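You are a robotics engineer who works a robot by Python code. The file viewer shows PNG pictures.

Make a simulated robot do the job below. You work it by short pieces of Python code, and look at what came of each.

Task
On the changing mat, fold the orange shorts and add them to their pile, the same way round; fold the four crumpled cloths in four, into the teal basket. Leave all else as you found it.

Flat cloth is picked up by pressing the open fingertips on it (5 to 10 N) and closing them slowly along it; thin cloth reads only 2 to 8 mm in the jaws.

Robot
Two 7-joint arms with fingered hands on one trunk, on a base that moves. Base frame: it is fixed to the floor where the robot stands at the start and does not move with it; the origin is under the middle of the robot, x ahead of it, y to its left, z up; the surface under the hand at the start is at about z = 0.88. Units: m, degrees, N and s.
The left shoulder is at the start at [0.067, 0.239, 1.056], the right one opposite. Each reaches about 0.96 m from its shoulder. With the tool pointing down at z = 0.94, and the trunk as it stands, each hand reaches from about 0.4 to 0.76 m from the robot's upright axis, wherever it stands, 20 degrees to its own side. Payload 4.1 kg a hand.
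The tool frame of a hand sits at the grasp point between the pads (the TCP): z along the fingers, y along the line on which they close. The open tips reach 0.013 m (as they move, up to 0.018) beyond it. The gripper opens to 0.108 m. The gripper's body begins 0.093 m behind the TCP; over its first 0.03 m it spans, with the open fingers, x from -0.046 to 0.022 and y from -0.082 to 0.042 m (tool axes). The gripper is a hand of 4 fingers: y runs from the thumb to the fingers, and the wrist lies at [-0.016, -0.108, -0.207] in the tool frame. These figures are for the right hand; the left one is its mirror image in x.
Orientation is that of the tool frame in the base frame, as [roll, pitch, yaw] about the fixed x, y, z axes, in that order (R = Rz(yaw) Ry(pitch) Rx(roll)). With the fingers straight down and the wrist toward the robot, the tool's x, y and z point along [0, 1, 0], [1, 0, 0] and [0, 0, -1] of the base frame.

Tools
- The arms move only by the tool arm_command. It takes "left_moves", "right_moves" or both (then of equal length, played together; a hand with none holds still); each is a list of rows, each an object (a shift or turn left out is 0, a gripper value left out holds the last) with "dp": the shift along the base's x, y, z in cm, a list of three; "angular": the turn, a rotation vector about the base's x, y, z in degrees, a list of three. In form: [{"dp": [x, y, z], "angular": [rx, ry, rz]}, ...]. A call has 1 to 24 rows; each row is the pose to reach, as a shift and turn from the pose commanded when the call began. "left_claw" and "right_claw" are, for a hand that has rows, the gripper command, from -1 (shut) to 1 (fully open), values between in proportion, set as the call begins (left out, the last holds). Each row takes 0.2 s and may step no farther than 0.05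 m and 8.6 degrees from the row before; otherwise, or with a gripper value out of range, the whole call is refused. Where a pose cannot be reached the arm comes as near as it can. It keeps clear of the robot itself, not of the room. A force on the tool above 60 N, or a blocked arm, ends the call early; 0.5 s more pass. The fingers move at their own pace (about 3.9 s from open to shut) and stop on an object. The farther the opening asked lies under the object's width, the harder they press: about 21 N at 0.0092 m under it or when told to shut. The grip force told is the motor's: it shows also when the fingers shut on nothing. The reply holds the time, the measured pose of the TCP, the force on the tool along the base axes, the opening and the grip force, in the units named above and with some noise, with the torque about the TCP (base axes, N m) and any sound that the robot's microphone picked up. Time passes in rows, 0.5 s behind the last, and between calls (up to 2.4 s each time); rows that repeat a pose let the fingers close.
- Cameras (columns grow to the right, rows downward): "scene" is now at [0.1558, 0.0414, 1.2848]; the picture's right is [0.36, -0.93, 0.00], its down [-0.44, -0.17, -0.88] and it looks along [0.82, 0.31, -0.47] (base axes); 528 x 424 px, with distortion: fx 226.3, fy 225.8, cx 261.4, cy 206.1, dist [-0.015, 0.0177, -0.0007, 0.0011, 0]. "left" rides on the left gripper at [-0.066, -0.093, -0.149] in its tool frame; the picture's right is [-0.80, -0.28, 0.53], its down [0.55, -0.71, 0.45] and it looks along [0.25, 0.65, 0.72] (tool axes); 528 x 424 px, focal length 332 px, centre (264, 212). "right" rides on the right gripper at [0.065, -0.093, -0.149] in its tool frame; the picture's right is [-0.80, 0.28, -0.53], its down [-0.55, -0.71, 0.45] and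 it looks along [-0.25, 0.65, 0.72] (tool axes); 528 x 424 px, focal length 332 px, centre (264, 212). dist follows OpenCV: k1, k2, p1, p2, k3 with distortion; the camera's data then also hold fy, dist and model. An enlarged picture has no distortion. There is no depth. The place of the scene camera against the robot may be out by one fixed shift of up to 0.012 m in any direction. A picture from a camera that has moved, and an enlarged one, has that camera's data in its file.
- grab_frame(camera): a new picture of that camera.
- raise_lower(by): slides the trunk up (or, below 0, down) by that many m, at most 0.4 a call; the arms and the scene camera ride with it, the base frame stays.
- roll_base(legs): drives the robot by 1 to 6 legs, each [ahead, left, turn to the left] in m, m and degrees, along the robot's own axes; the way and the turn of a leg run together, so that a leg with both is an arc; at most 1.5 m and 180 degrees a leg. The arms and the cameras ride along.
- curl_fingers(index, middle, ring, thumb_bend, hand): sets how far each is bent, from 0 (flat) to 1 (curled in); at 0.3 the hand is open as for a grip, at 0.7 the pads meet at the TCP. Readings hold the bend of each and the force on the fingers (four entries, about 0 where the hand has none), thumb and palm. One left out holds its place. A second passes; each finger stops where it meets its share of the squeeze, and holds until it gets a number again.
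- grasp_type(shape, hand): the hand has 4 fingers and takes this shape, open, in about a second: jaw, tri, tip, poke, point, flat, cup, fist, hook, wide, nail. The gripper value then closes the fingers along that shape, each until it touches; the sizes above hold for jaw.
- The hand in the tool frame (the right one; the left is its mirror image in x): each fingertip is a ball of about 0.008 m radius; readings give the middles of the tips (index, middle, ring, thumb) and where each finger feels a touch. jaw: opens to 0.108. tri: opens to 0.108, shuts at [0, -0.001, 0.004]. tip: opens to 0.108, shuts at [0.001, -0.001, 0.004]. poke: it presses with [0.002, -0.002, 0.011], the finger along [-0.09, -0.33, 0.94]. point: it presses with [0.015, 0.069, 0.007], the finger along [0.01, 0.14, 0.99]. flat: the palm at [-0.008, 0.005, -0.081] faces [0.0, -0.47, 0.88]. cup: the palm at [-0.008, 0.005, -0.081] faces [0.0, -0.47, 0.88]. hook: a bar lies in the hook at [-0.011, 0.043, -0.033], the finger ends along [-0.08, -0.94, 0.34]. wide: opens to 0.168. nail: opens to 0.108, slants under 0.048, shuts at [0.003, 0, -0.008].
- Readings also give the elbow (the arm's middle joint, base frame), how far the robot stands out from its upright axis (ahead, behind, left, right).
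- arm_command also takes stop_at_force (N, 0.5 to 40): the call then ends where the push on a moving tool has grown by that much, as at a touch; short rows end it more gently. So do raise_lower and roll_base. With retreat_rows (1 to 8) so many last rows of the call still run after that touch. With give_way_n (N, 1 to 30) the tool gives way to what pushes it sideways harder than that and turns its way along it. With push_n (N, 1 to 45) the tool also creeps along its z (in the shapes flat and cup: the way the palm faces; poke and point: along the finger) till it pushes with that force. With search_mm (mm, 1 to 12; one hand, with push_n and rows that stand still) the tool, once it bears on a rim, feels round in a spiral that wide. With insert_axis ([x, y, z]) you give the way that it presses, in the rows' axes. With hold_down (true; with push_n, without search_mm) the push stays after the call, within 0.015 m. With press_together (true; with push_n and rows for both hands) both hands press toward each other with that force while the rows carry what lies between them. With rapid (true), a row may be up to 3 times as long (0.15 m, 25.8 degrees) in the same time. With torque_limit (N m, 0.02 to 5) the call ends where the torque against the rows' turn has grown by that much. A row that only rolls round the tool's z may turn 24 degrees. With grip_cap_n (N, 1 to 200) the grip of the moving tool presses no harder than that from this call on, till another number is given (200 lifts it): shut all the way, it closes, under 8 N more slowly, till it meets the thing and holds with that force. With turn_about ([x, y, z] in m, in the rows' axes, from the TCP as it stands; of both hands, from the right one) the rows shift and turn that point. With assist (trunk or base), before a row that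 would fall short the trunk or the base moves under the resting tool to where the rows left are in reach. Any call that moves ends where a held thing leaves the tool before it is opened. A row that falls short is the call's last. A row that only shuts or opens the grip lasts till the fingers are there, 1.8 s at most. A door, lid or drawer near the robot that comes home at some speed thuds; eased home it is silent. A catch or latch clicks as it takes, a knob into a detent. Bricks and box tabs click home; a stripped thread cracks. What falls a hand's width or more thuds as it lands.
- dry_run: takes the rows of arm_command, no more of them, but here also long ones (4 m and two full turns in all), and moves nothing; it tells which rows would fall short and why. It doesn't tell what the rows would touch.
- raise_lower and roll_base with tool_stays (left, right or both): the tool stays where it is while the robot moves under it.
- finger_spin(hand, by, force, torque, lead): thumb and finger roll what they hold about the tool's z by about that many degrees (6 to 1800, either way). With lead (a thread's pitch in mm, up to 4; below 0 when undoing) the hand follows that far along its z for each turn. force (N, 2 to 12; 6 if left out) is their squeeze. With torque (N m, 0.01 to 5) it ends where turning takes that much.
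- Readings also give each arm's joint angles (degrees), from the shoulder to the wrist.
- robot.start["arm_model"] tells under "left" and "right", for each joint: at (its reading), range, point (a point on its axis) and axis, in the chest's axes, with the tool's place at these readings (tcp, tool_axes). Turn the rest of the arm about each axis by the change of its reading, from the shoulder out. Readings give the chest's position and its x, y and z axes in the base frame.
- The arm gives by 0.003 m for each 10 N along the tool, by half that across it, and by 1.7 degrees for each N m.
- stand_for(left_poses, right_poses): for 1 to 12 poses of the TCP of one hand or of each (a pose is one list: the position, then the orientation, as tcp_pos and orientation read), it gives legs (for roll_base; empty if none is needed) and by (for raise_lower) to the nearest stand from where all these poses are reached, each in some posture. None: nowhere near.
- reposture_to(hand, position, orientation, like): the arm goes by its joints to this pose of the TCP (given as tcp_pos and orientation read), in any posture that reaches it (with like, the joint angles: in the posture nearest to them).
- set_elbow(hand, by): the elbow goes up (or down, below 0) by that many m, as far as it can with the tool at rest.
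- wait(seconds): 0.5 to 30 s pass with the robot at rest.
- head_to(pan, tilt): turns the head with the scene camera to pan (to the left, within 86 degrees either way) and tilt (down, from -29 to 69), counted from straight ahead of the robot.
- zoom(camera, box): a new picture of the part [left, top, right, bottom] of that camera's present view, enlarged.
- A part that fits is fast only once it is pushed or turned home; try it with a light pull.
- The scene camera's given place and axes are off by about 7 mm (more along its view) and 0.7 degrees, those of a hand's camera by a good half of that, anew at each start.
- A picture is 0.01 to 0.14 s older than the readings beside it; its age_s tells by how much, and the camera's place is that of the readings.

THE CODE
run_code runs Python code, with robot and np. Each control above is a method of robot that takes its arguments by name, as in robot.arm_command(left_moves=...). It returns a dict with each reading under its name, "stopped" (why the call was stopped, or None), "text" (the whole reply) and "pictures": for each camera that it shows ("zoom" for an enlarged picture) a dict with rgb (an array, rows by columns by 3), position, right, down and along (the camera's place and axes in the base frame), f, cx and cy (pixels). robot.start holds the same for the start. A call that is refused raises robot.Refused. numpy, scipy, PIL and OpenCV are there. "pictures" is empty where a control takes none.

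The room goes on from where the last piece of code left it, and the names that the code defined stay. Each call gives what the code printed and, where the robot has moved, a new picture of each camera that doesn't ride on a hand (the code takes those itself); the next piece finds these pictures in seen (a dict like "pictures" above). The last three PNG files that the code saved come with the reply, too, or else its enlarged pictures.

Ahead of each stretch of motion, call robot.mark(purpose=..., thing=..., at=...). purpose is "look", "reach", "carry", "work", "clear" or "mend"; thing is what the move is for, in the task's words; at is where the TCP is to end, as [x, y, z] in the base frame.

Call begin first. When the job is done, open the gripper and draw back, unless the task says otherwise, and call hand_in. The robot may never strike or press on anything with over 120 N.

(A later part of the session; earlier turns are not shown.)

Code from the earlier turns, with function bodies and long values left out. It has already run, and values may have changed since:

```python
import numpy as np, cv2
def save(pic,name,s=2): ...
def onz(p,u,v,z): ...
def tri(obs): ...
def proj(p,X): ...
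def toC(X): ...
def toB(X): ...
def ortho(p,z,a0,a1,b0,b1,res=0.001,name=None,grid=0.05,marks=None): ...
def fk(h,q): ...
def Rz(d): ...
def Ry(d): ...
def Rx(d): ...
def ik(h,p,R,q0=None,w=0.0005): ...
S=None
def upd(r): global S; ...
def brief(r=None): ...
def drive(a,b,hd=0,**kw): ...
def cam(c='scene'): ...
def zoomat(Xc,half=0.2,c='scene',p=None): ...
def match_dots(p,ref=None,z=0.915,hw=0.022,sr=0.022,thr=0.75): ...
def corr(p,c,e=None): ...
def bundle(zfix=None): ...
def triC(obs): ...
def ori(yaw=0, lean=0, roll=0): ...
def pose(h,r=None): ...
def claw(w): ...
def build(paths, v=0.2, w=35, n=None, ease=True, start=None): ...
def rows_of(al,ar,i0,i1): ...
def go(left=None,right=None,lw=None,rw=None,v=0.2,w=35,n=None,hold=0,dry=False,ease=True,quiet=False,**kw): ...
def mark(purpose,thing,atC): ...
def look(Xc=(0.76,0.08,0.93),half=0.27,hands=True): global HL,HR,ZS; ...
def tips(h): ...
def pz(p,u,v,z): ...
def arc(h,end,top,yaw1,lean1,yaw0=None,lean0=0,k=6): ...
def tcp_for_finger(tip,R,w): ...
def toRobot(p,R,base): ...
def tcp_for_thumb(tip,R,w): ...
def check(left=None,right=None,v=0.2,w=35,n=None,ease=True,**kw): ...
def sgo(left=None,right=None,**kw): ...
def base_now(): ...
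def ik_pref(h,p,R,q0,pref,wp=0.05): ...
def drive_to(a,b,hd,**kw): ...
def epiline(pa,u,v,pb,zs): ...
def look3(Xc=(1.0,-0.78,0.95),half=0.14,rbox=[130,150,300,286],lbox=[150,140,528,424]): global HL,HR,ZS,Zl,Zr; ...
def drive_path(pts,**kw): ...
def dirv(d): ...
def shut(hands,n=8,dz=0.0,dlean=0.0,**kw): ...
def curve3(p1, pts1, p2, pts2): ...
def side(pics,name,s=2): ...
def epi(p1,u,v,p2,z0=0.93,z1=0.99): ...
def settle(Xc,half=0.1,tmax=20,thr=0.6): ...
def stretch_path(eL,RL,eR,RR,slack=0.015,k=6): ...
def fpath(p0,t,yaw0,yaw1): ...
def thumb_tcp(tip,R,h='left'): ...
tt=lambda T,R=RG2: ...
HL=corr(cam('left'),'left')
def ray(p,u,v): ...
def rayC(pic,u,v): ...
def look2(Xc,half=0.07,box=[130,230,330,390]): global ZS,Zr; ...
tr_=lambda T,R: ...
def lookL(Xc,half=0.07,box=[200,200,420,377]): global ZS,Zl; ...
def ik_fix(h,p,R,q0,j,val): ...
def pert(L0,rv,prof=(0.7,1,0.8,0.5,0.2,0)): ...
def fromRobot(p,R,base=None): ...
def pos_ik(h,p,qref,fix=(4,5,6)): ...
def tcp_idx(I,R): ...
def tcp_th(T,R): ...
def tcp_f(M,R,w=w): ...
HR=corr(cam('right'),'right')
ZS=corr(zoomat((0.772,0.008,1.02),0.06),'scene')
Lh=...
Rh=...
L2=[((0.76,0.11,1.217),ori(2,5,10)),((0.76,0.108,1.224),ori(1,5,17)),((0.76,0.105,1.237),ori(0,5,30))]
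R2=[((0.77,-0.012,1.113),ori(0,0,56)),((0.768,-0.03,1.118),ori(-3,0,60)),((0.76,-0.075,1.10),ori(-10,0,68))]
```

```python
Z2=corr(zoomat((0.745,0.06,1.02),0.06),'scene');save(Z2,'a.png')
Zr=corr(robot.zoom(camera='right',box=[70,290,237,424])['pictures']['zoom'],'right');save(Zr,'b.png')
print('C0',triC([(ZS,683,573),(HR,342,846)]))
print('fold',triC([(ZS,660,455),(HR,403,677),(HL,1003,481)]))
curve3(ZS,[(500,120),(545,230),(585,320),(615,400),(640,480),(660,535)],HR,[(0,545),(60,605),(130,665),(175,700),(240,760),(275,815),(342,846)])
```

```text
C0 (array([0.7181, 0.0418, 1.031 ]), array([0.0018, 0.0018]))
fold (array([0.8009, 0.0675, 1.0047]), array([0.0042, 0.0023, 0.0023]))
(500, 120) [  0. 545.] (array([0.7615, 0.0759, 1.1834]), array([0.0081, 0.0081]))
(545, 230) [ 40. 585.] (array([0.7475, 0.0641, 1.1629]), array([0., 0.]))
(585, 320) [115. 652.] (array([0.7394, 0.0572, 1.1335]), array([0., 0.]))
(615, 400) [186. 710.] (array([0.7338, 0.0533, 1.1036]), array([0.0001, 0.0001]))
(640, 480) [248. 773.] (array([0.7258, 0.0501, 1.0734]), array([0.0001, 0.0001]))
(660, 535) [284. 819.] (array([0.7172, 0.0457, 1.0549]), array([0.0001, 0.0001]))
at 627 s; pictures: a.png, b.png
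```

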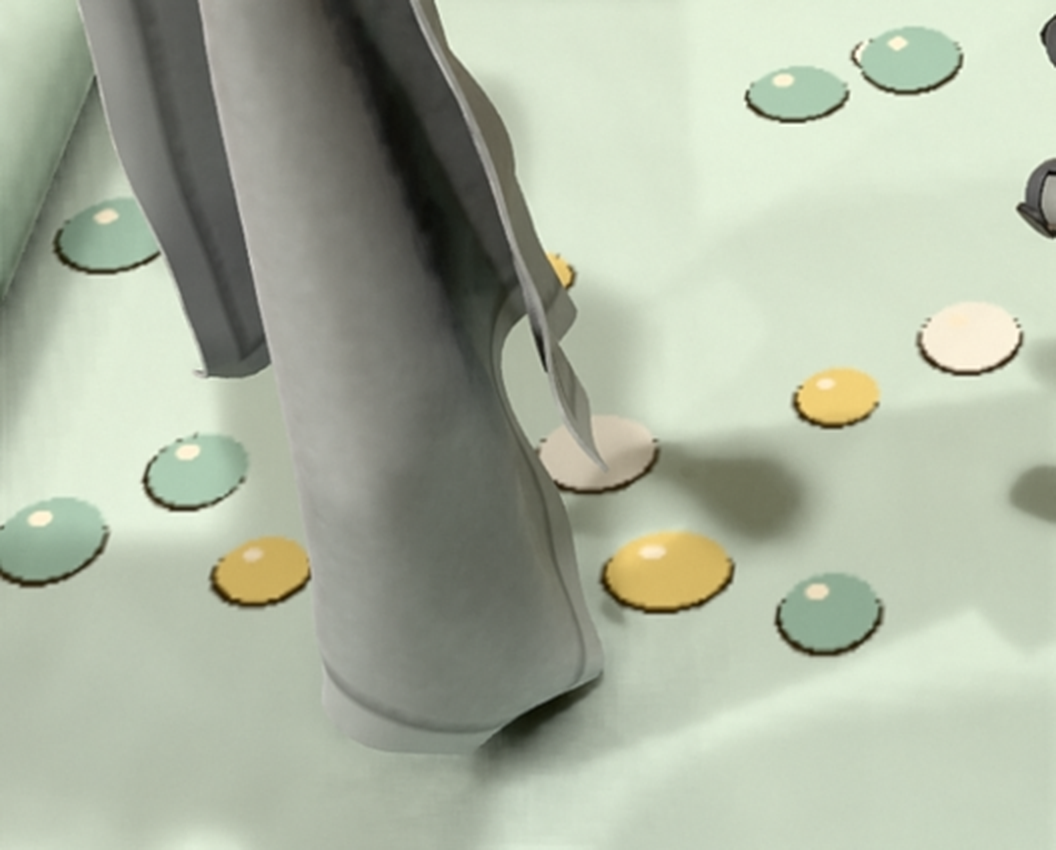

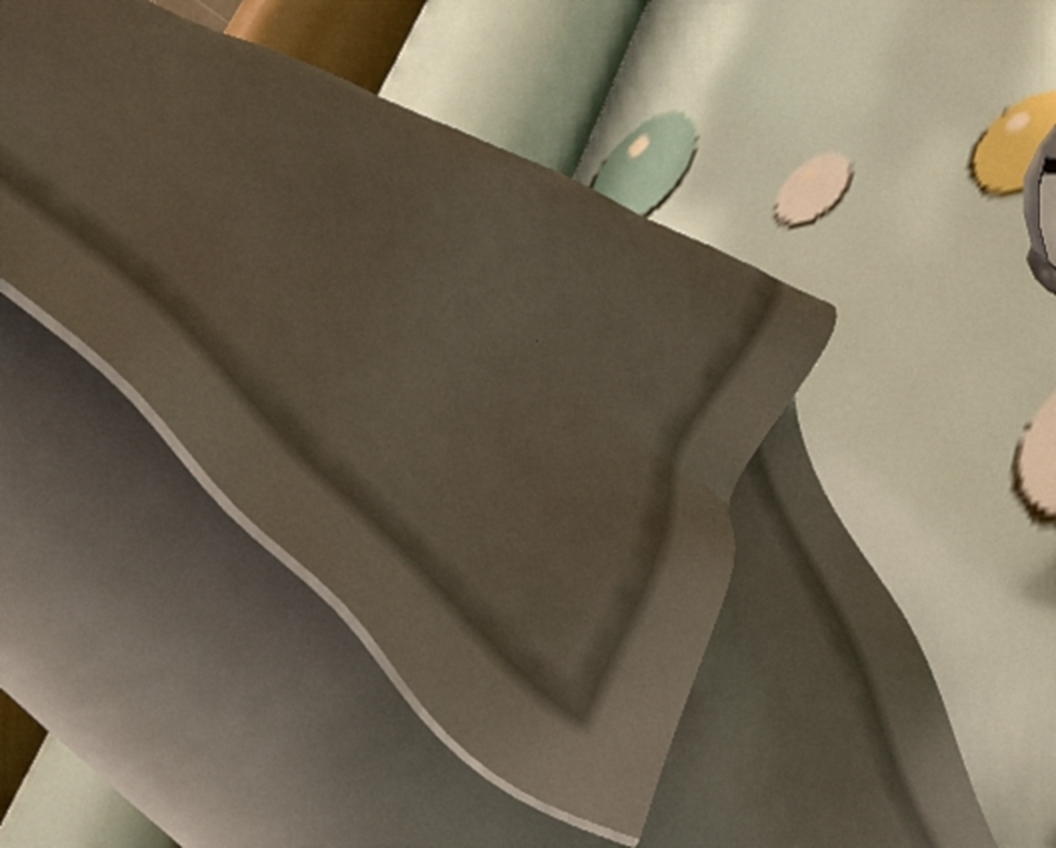

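```python
print('C0',triC([(Z2,606,470),(Zr,637,845)]))
side=[(0,285),(125,390),(230,510),(340,610),(440,740),(520,797),(637,845)]
curve3(Z2,[(530,300),(548,365),(560,405),(580,440)],Zr,side)
bot=[(637,845),(680,720),(735,555),(730,495),(790,400),(835,315)]
curve3(Z2,[(598,435),(588,400),(560,345),(577,312)],Zr,bot)
print('main fold', triC([(Z2,603,670),(HR,450,846)]), pz(Z2,603,672,0.919),pz(Z2,480,750,0.919))
```

```text
C0 (array([0.7169, 0.0407, 1.0309]), array([0.0007, 0.0007]))
(530, 300) [306. 579.] (array([0.7266, 0.0502, 1.0791]), array([0.0001, 0.0001]))
(548, 365) [399. 687.] (array([0.7214, 0.0486, 1.0634]), array([0.0001, 0.0001]))
(560, 405) [460. 754.] (array([0.7182, 0.0474, 1.0533]), array([0., 0.]))
(580, 440) [536. 804.] (array([0.7166, 0.0447, 1.0429]), array([0.0001, 0.0001]))
(598, 435) [688. 697.] (array([0.7351, 0.0473, 1.0237]), array([0., 0.]))
(588, 400) [725. 584.] (array([0.7517, 0.0536, 1.0179]), array([0., 0.]))
(560, 345) [781. 415.] (array([0.7835, 0.0689, 1.0039]), array([0., 0.]))
(577, 312) [826. 332.] (array([0.7977, 0.0673, 1.0014]), array([0., 0.]))
main fold (array([0.7442, 0.0705, 0.9275]), array([0.0083, 0.0083])) [0.7407 0.0677 0.919 ] [0.7146 0.0966 0.919 ]
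at 627 s; pictures: none, as the robot has not moved
```

```python
az=20
RRg=ori(az-90,0,70)
u=np.array([np.cos(np.radians(az)),np.sin(np.radians(az)),0]);nn=np.array([-u[1],u[0],0])
P=np.array([0.736,0.051,1.042])
G=P-0.004*RRg[:,2]
pre=G-0.04*u+[0,0,0.008]
Rp=[((0.722,-0.045,1.078),ori(-34,0,69)),((0.694,0.005,1.058),ori(-58,0,70)),(pre,RRg)]
print(G,pre,check(None,Rp+[(G,RRg)]))
mark('reach','grey cloth',G)
sgo(right=Rp,v=0.14,w=35)
print(tips('right'))
look2((0.735,0.055,1.04),0.06,[110,210,330,387])
```

```text
[0.7325 0.0497 1.0434] [0.6949 0.036  1.0514] True
L C=[0.7597 0.1044 1.2367] rpy=[29.8 -4.9 -0.1] F=[-0.1  0.3 -0.1] w=0.0000 g=20.9 ff=[0.1, 0.0, 0.1, 0.0, 0.1, 0.0] q=[  89   62  -80  133   52 -105   78]
R C=[0.6945 0.0359 1.0514] rpy=[ 69.7  -0.1 -70.1] F=[-1.5  1.3  1.2] w=0.0248 g=0.1 ff=[0.1, 0.1, 0.1, 0.0, 0.0, 0.1] q=[  38   -8  -79   86  -41 -114  167]
base C=[ 0.1619 -0.1271] hd=0.3 chest z=1.334 out=[0.64, 0.29, 0.54, 0.31] t=630.4
[[0.7073 0.0195 1.0581]
 [0.702  0.0166 1.0401]
 [0.6929 0.014  1.0261]
 [0.6893 0.0566 1.0496]]
at 631 s; pictures: scene, a.png, b.png
```

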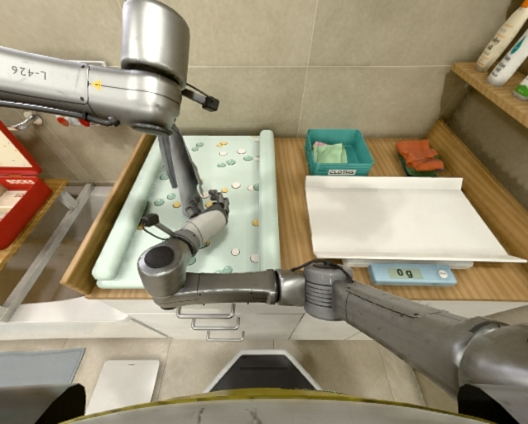

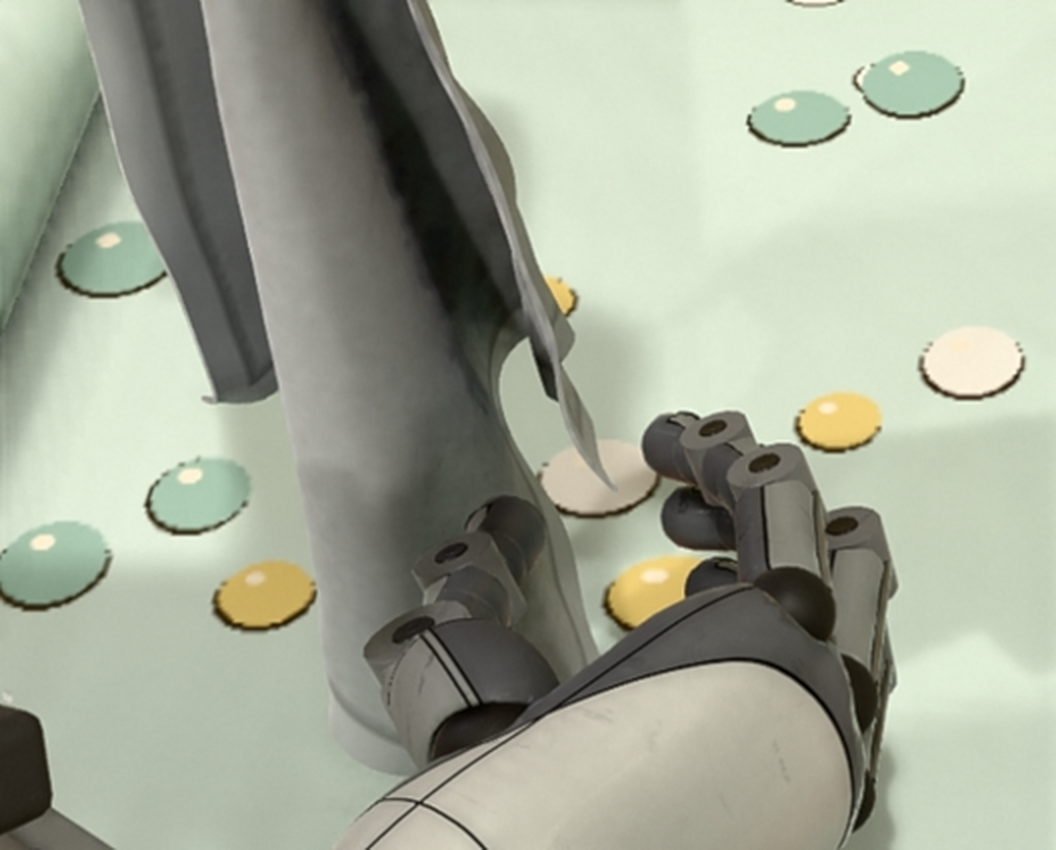

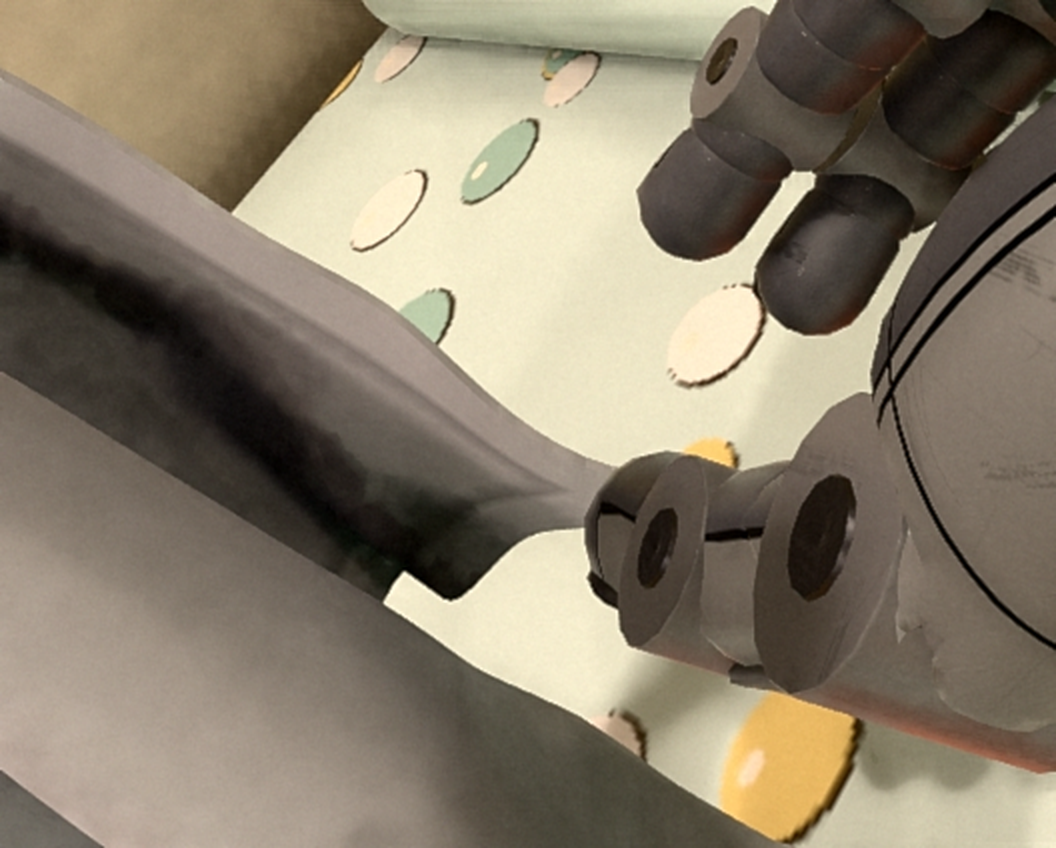

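```python
G2=G+[0.0005,-0.0015,0]
sgo(right=[(G2,RRg)],v=0.05)
print(tips('right'))
look2((0.735,0.055,1.04),0.06,[110,210,330,387])
Zl=corr(robot.zoom(camera='left',box=[360,200,528,335])['pictures']['zoom'],'left');save(Zl,'c.png')
```

```text
L C=[0.7597 0.1047 1.2368] rpy=[29.8 -4.9 -0.1] F=[-0.3  0.8 -0.4] w=0.0000 g=20.9 ff=[0.0, 0.0, 0.1, 0.1, 0.0, 0.1] q=[  89   62  -80  134   52 -105   78]
R C=[0.7328 0.0484 1.0435] rpy=[ 70.3   0.2 -70. ] F=[-3.2  1.4  1.3] w=0.0248 g=0.0 ff=[0.0, 0.0, 0.1, 0.0, 0.0, 0.0] q=[  43   -8  -79   80  -34 -111  173]
base C=[ 0.1619 -0.1271] hd=0.3 chest z=1.335 out=[0.64, 0.29, 0.55, 0.31] t=632.9
[[0.7455 0.0319 1.0502]
 [0.7404 0.0292 1.0321]
 [0.7314 0.0267 1.018 ]
 [0.7276 0.0691 1.0419]]
at 633 s; pictures: scene, a.png, b.png, c.png
```

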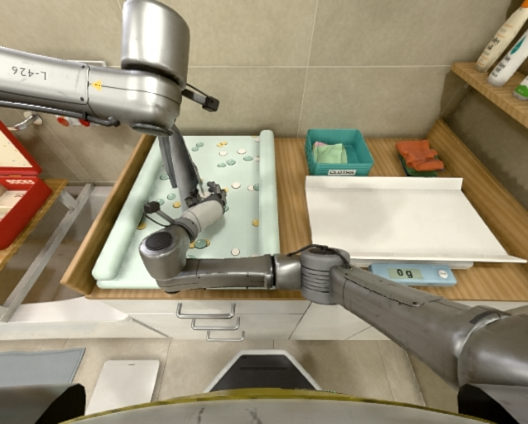

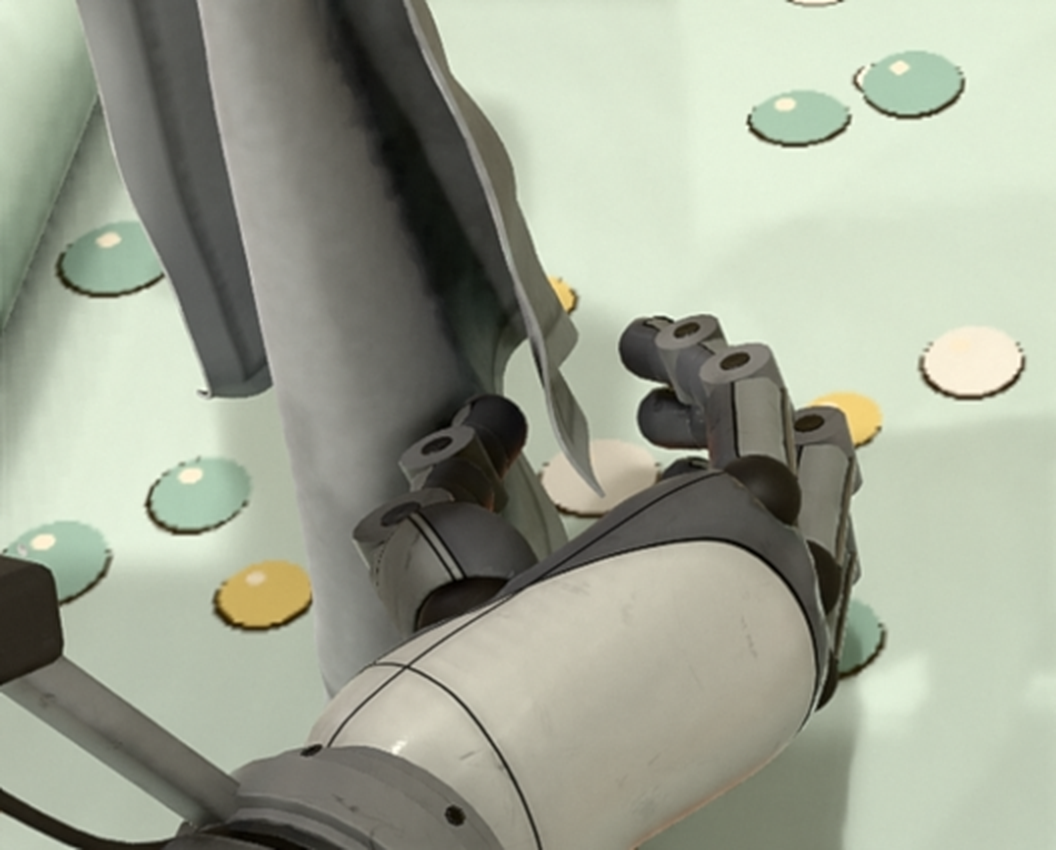

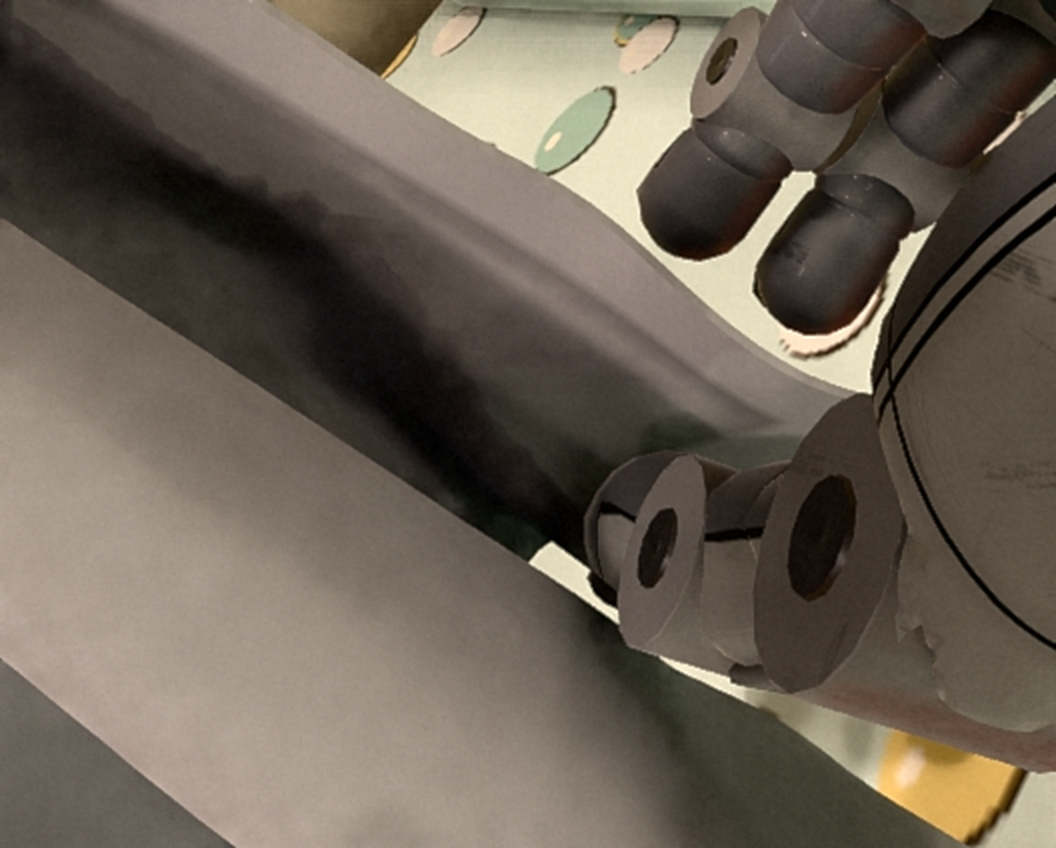

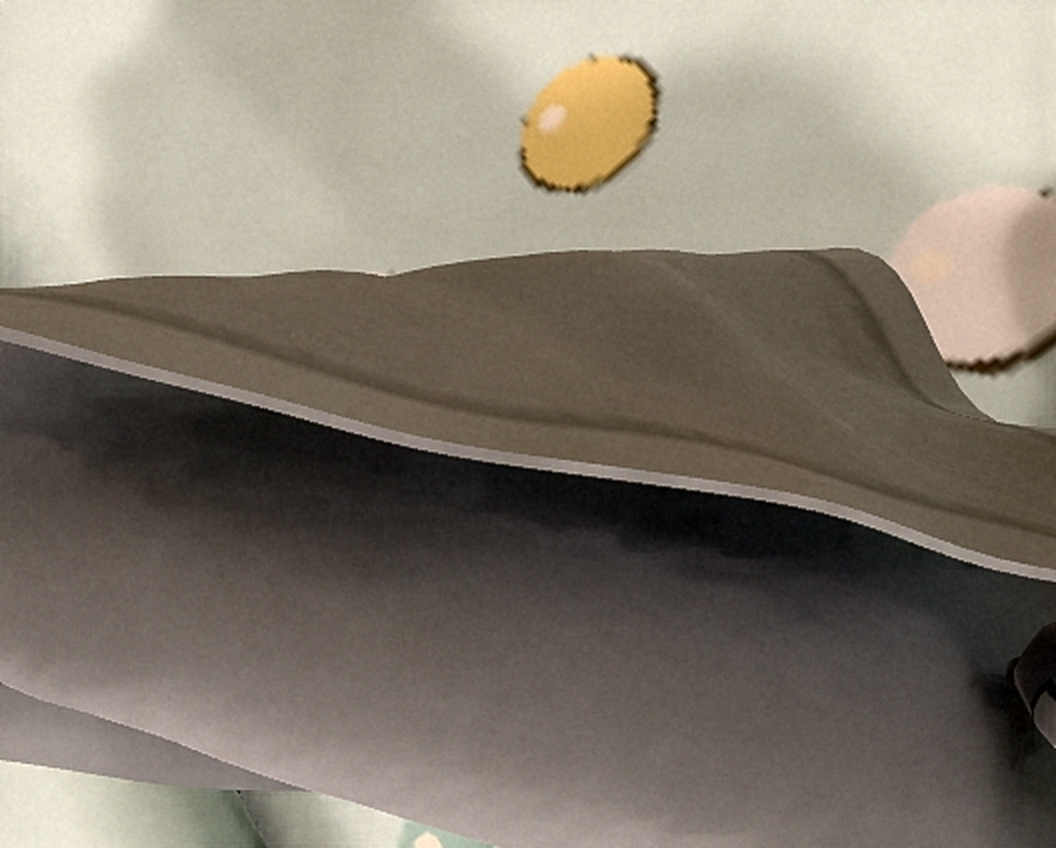

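```python
shut(['right'],6)
look2((0.735,0.055,1.04),0.06,[110,210,330,387])
Ls,Rs=stretch_path((0.71,0.170,1.18),ori(-5,20,-8),np.array((0.71,-0.028,1.18)),ori(8,18,-4))
print(check(Ls,Rs,v=0.12,w=30))
```

```text
L C=[0.7598 0.1047 1.2368] rpy=[29.8 -4.9 -0.1] F=[-0.3  0.8 -0.6] w=0.0000 g=20.7 ff=[0.0, 0.0, 0.0, 0.0, 0.0, 0.0] q=[  89   62  -80  134   52 -105   78]
R C=[0.7333 0.0485 1.0434] rpy=[ 70.3   0.2 -70. ] F=[-3.4  1.6  1.8] w=0.0000 g=20.6 ff=[0.0, 0.1, 0.0, 0.0, 0.1, 0.0] q=[  43   -8  -79   80  -34 -110  173]
base C=[ 0.1619 -0.1271] hd=0.3 chest z=1.335 out=[0.64, 0.29, 0.55, 0.31] t=636.2
hold distance 0.203 -> 0.198
True
at 636 s; pictures: scene, a.png, b.png
```

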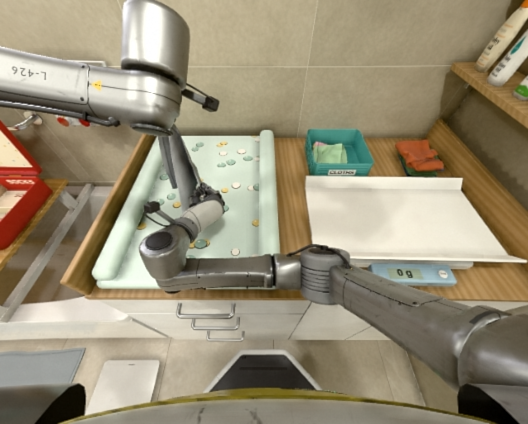

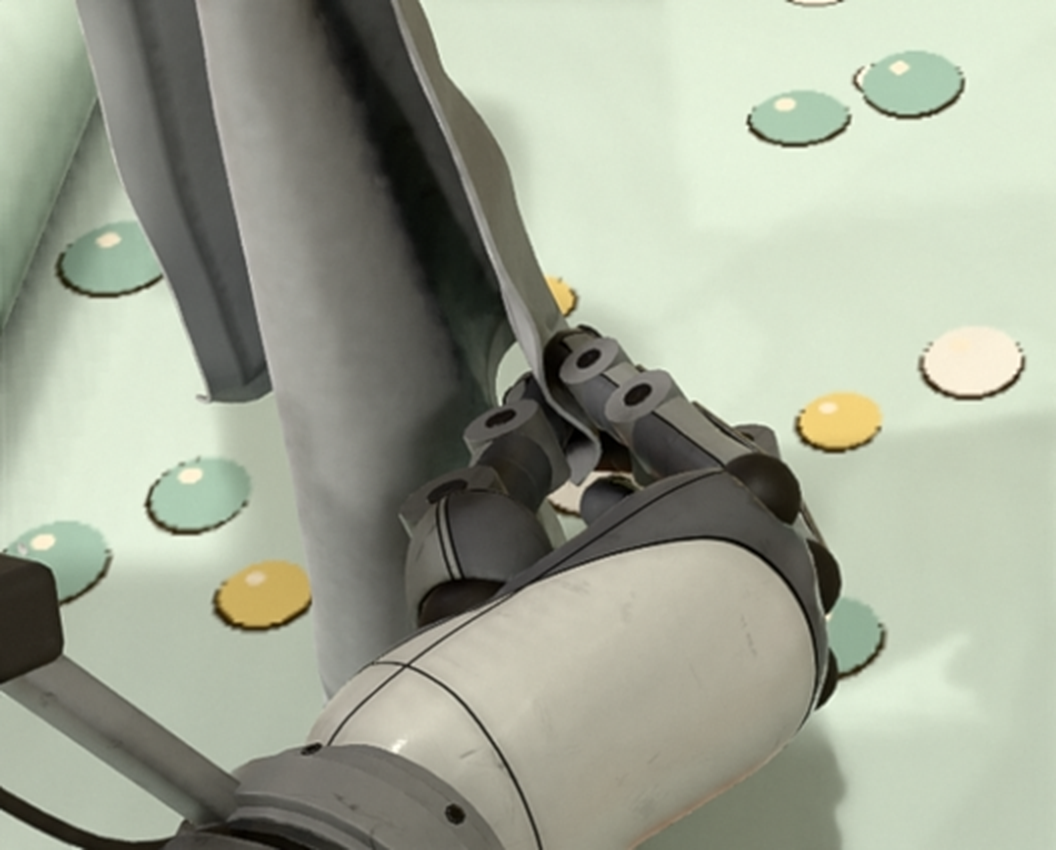

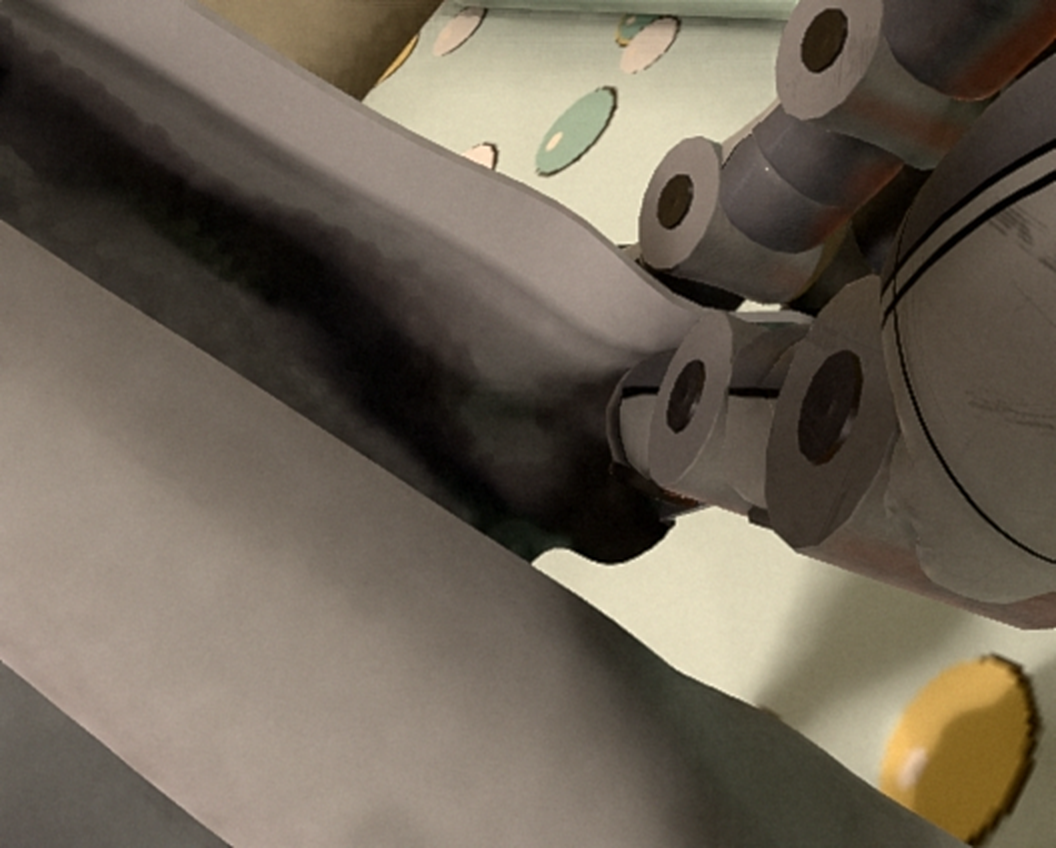

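```python
mark('work','grey cloth',(0.71,-0.028,1.18))
sgo(Ls,Rs,v=0.12,w=30)
look((0.72,0.07,1.05),0.22)
```

```text
L C=[0.7097 0.1687 1.1799] rpy=[ -8.  -19.8  -4.8] F=[0.4 1.  0. ] w=0.0000 g=20.8 ff=[0.0, 0.1, 0.0, 0.1, 0.0, 0.1] q=[  20   28    5  144   31 -101   27]
R C=[ 0.7104 -0.028   1.1798] rpy=[ -4.  -18.    7.9] F=[-3.1  1.3  0. ] w=0.0000 g=20.8 ff=[0.1, 0.0, 0.1, 0.1, 0.1, 0.0] q=[  78   21  -75  125   26 -111   97]
base C=[ 0.1619 -0.1272] hd=0.3 chest z=1.335 out=[0.58, 0.29, 0.48, 0.32] t=641.0
at 642 s; pictures: scene, a.png, b.png, c.png
```

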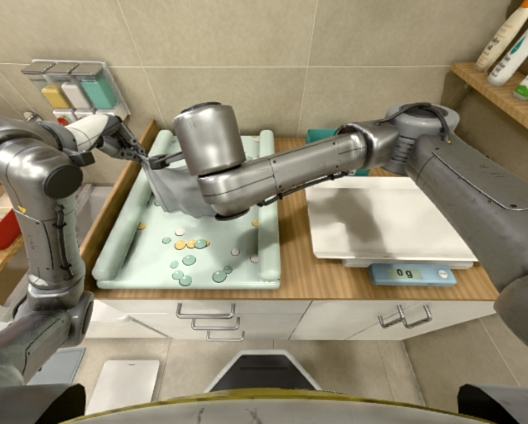

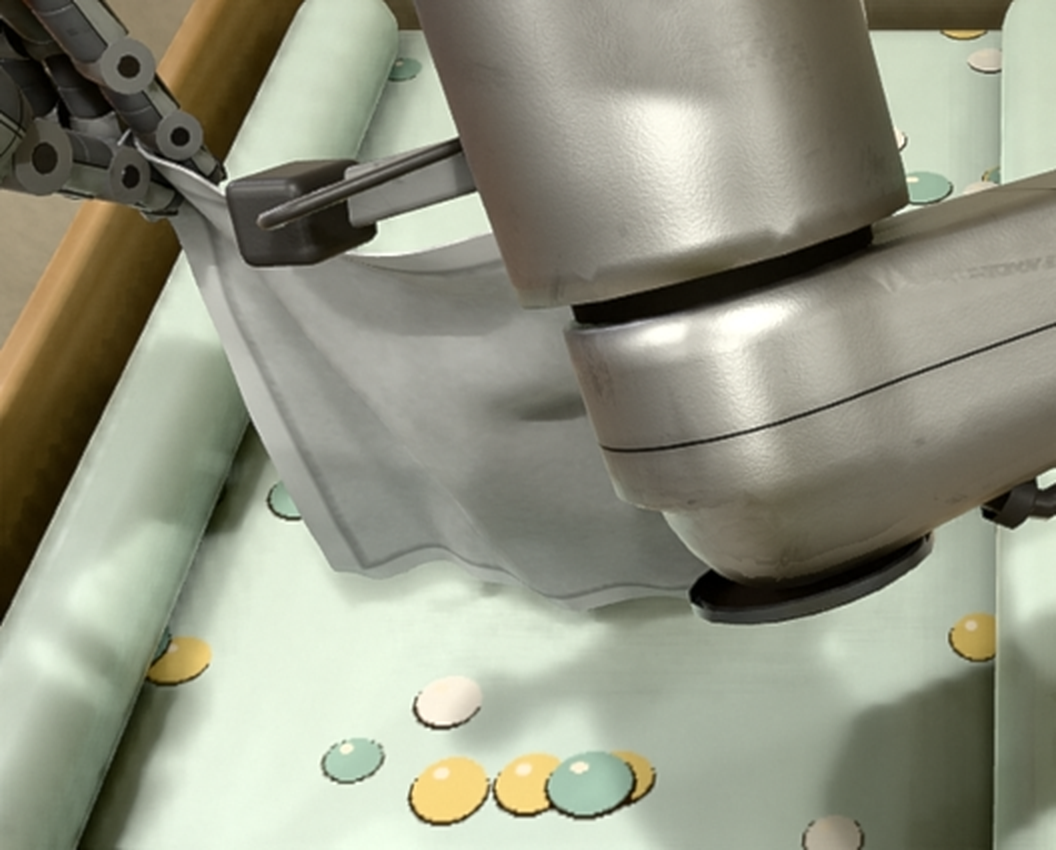

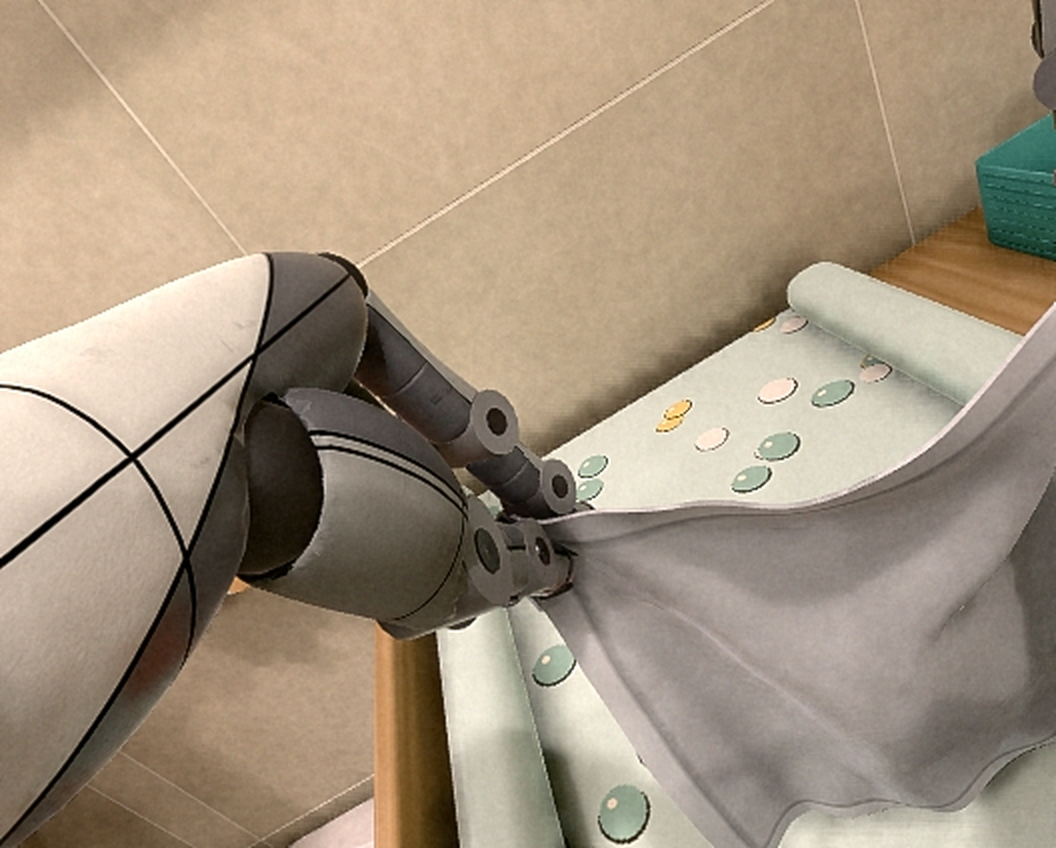

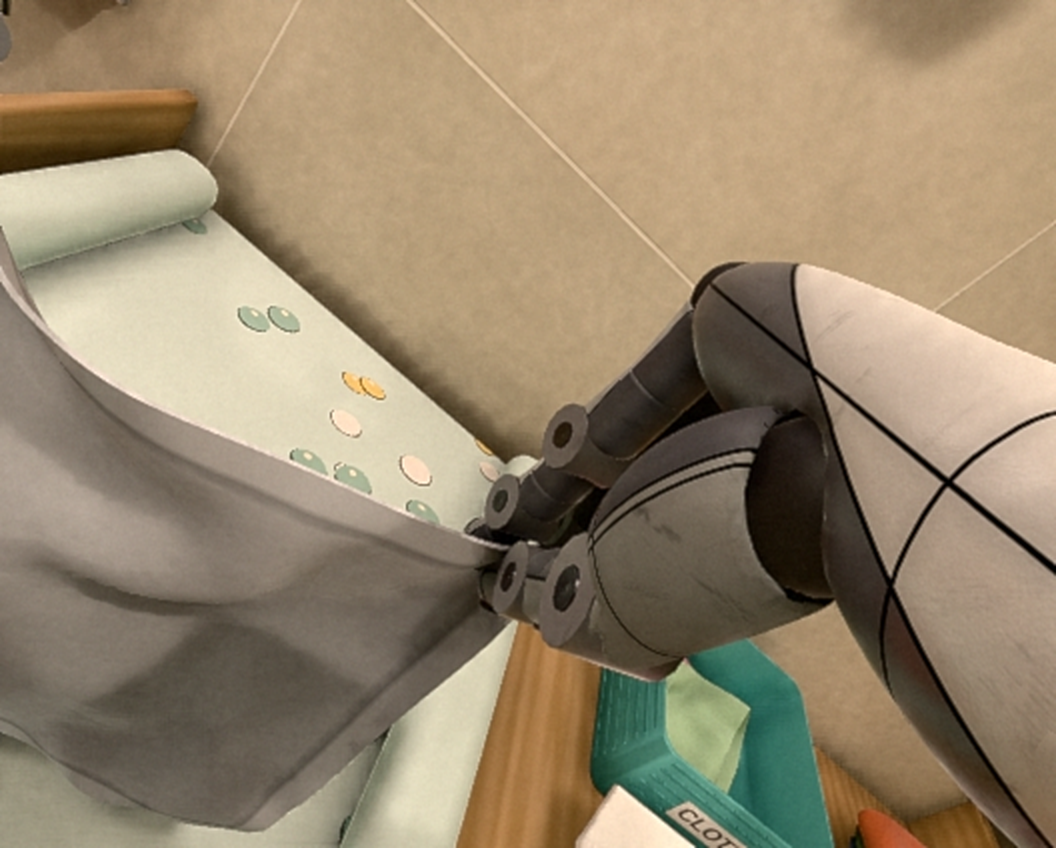

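```python
Z2=corr(zoomat((0.72,0.11,0.94),0.1),'scene');save(Z2,'a.png')
Zl=corr(robot.zoom(camera='left',box=[340,273,528,424])['pictures']['zoom'],'left');save(Zl,'b.png')
Zr=corr(robot.zoom(camera='right',box=[0,273,188,424])['pictures']['zoom'],'right');save(Zr,'c.png')
lay=[(0.722,1.148,18),(0.76,1.122,16),(0.815,1.078,14),(0.888,1.012,10),(0.945,0.967,10)]
LL=[((a,0.172,z),ori(-5,l,-8)) for a,z,l in lay];RR_=[((a,-0.032,z),ori(8,l,-2)) for a,z,l in lay]
print(check(LL,RR_,v=0.1))
```

```text
True
at 642 s; pictures: scene, a.png, b.png, c.png
```

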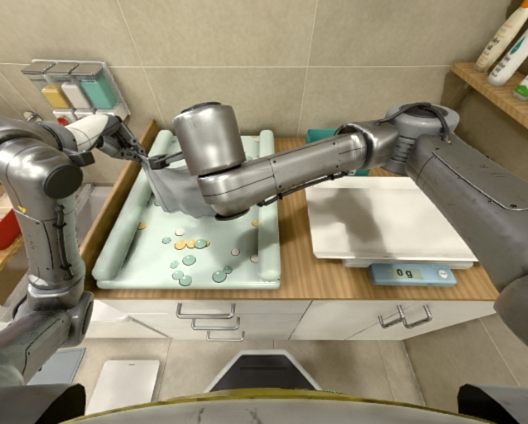

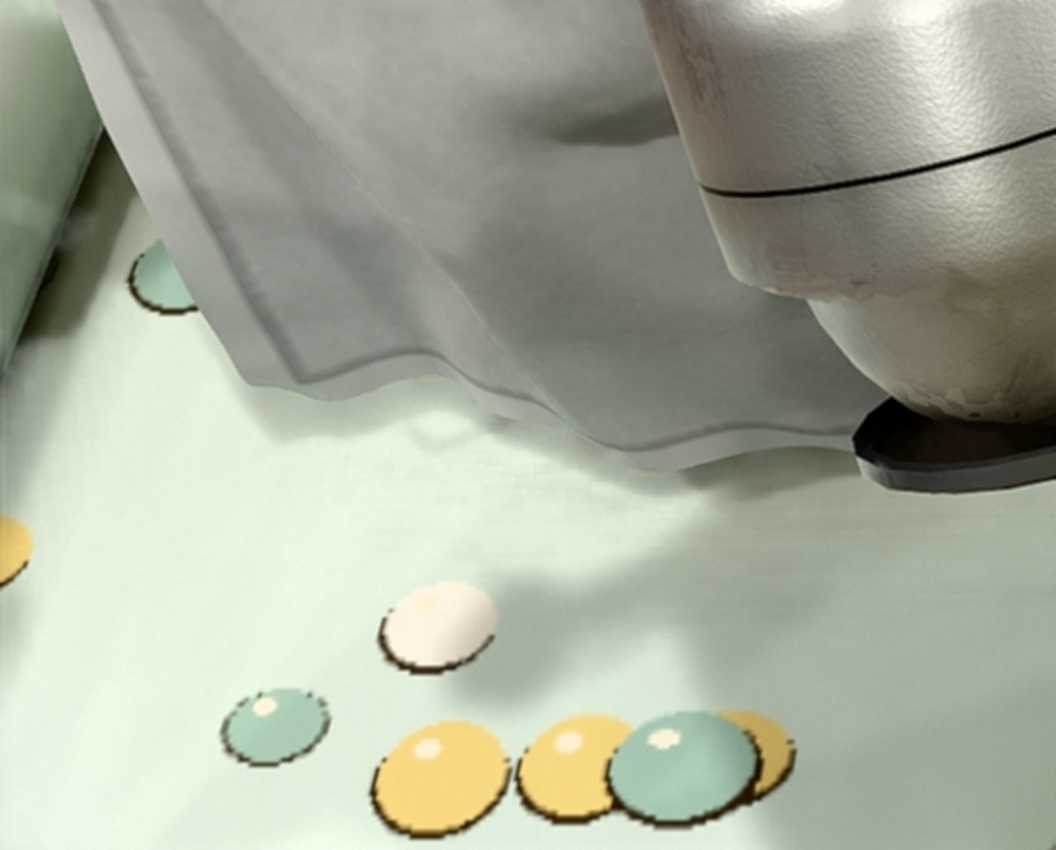

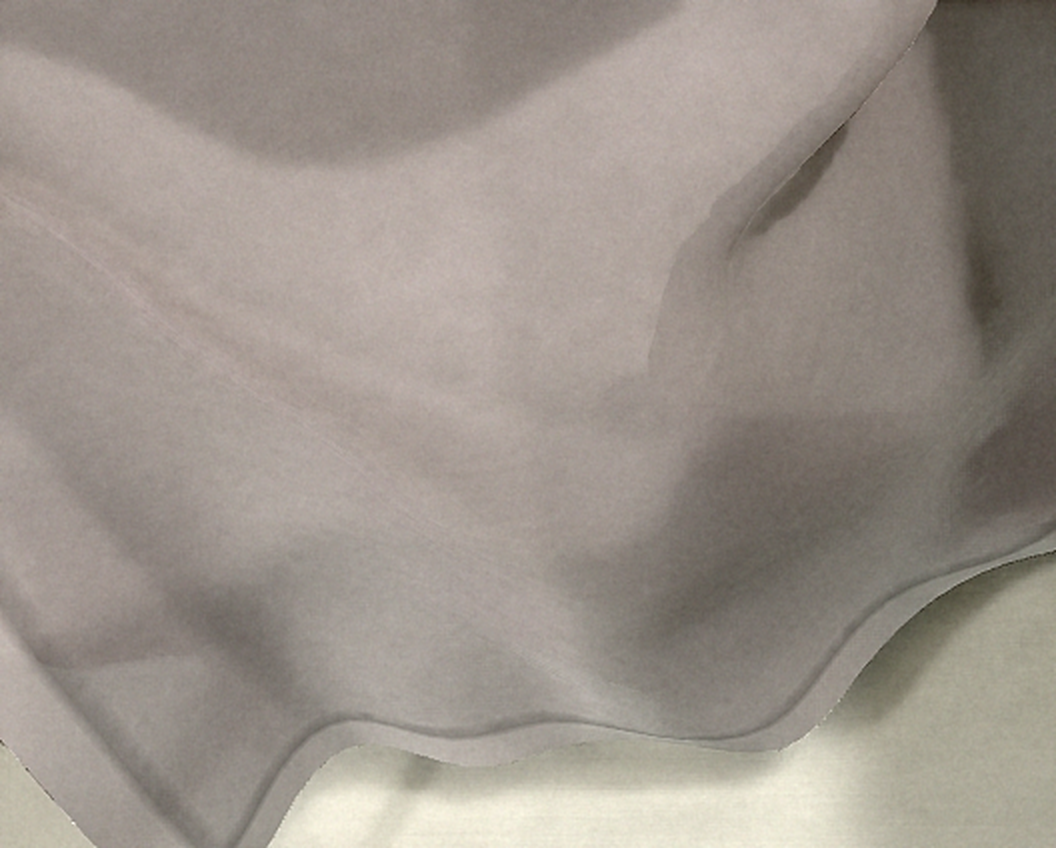

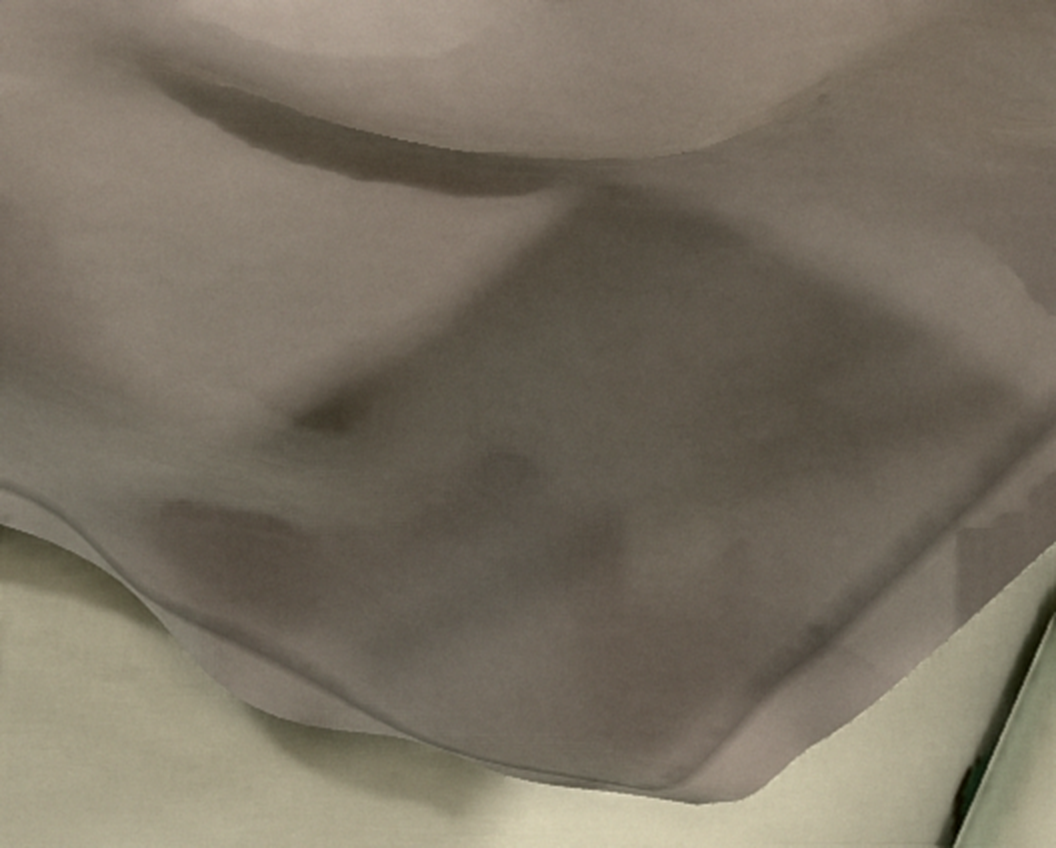

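```python
lay=[(0.716,1.161,19),(0.742,1.146,17),(0.777,1.121,16),(0.828,1.078,14),(0.899,1.012,10),(0.955,0.967,10)]
LL=[((a,0.172,z),ori(-5,l,-8)) for a,z,l in lay];RR_=[((a,-0.032,z),ori(8,l,-2)) for a,z,l in lay]
mark('work','grey cloth',RR_[-1][0])
sgo(LL,RR_,v=0.1)
look((0.83,0.07,0.93),0.2)
```

```text
L C=[0.9552 0.1724 0.9672] rpy=[ -8.1 -10.3  -4.7] F=[-1.3  1.1 -1.2] w=0.0000 g=20.8 ff=[0.0, 0.0, 0.0, 0.0, 0.0, 0.0] q=[ 34  21  -7  80  26 -63  11]
R C=[ 0.955  -0.0318  0.9667] rpy=[ -1.9 -10.    7.8] F=[-0.9  0.8  1.1] w=0.0000 g=20.7 ff=[0.0, 0.1, 0.0, 0.2, 0.1, 0.0] q=[ 71  12 -83  63  26 -57  80]
base C=[ 0.1619 -0.1271] hd=0.3 chest z=1.334 out=[0.84, 0.29, 0.42, 0.31] t=646.9
at 647 s; pictures: scene, a.png, b.png, c.png
```

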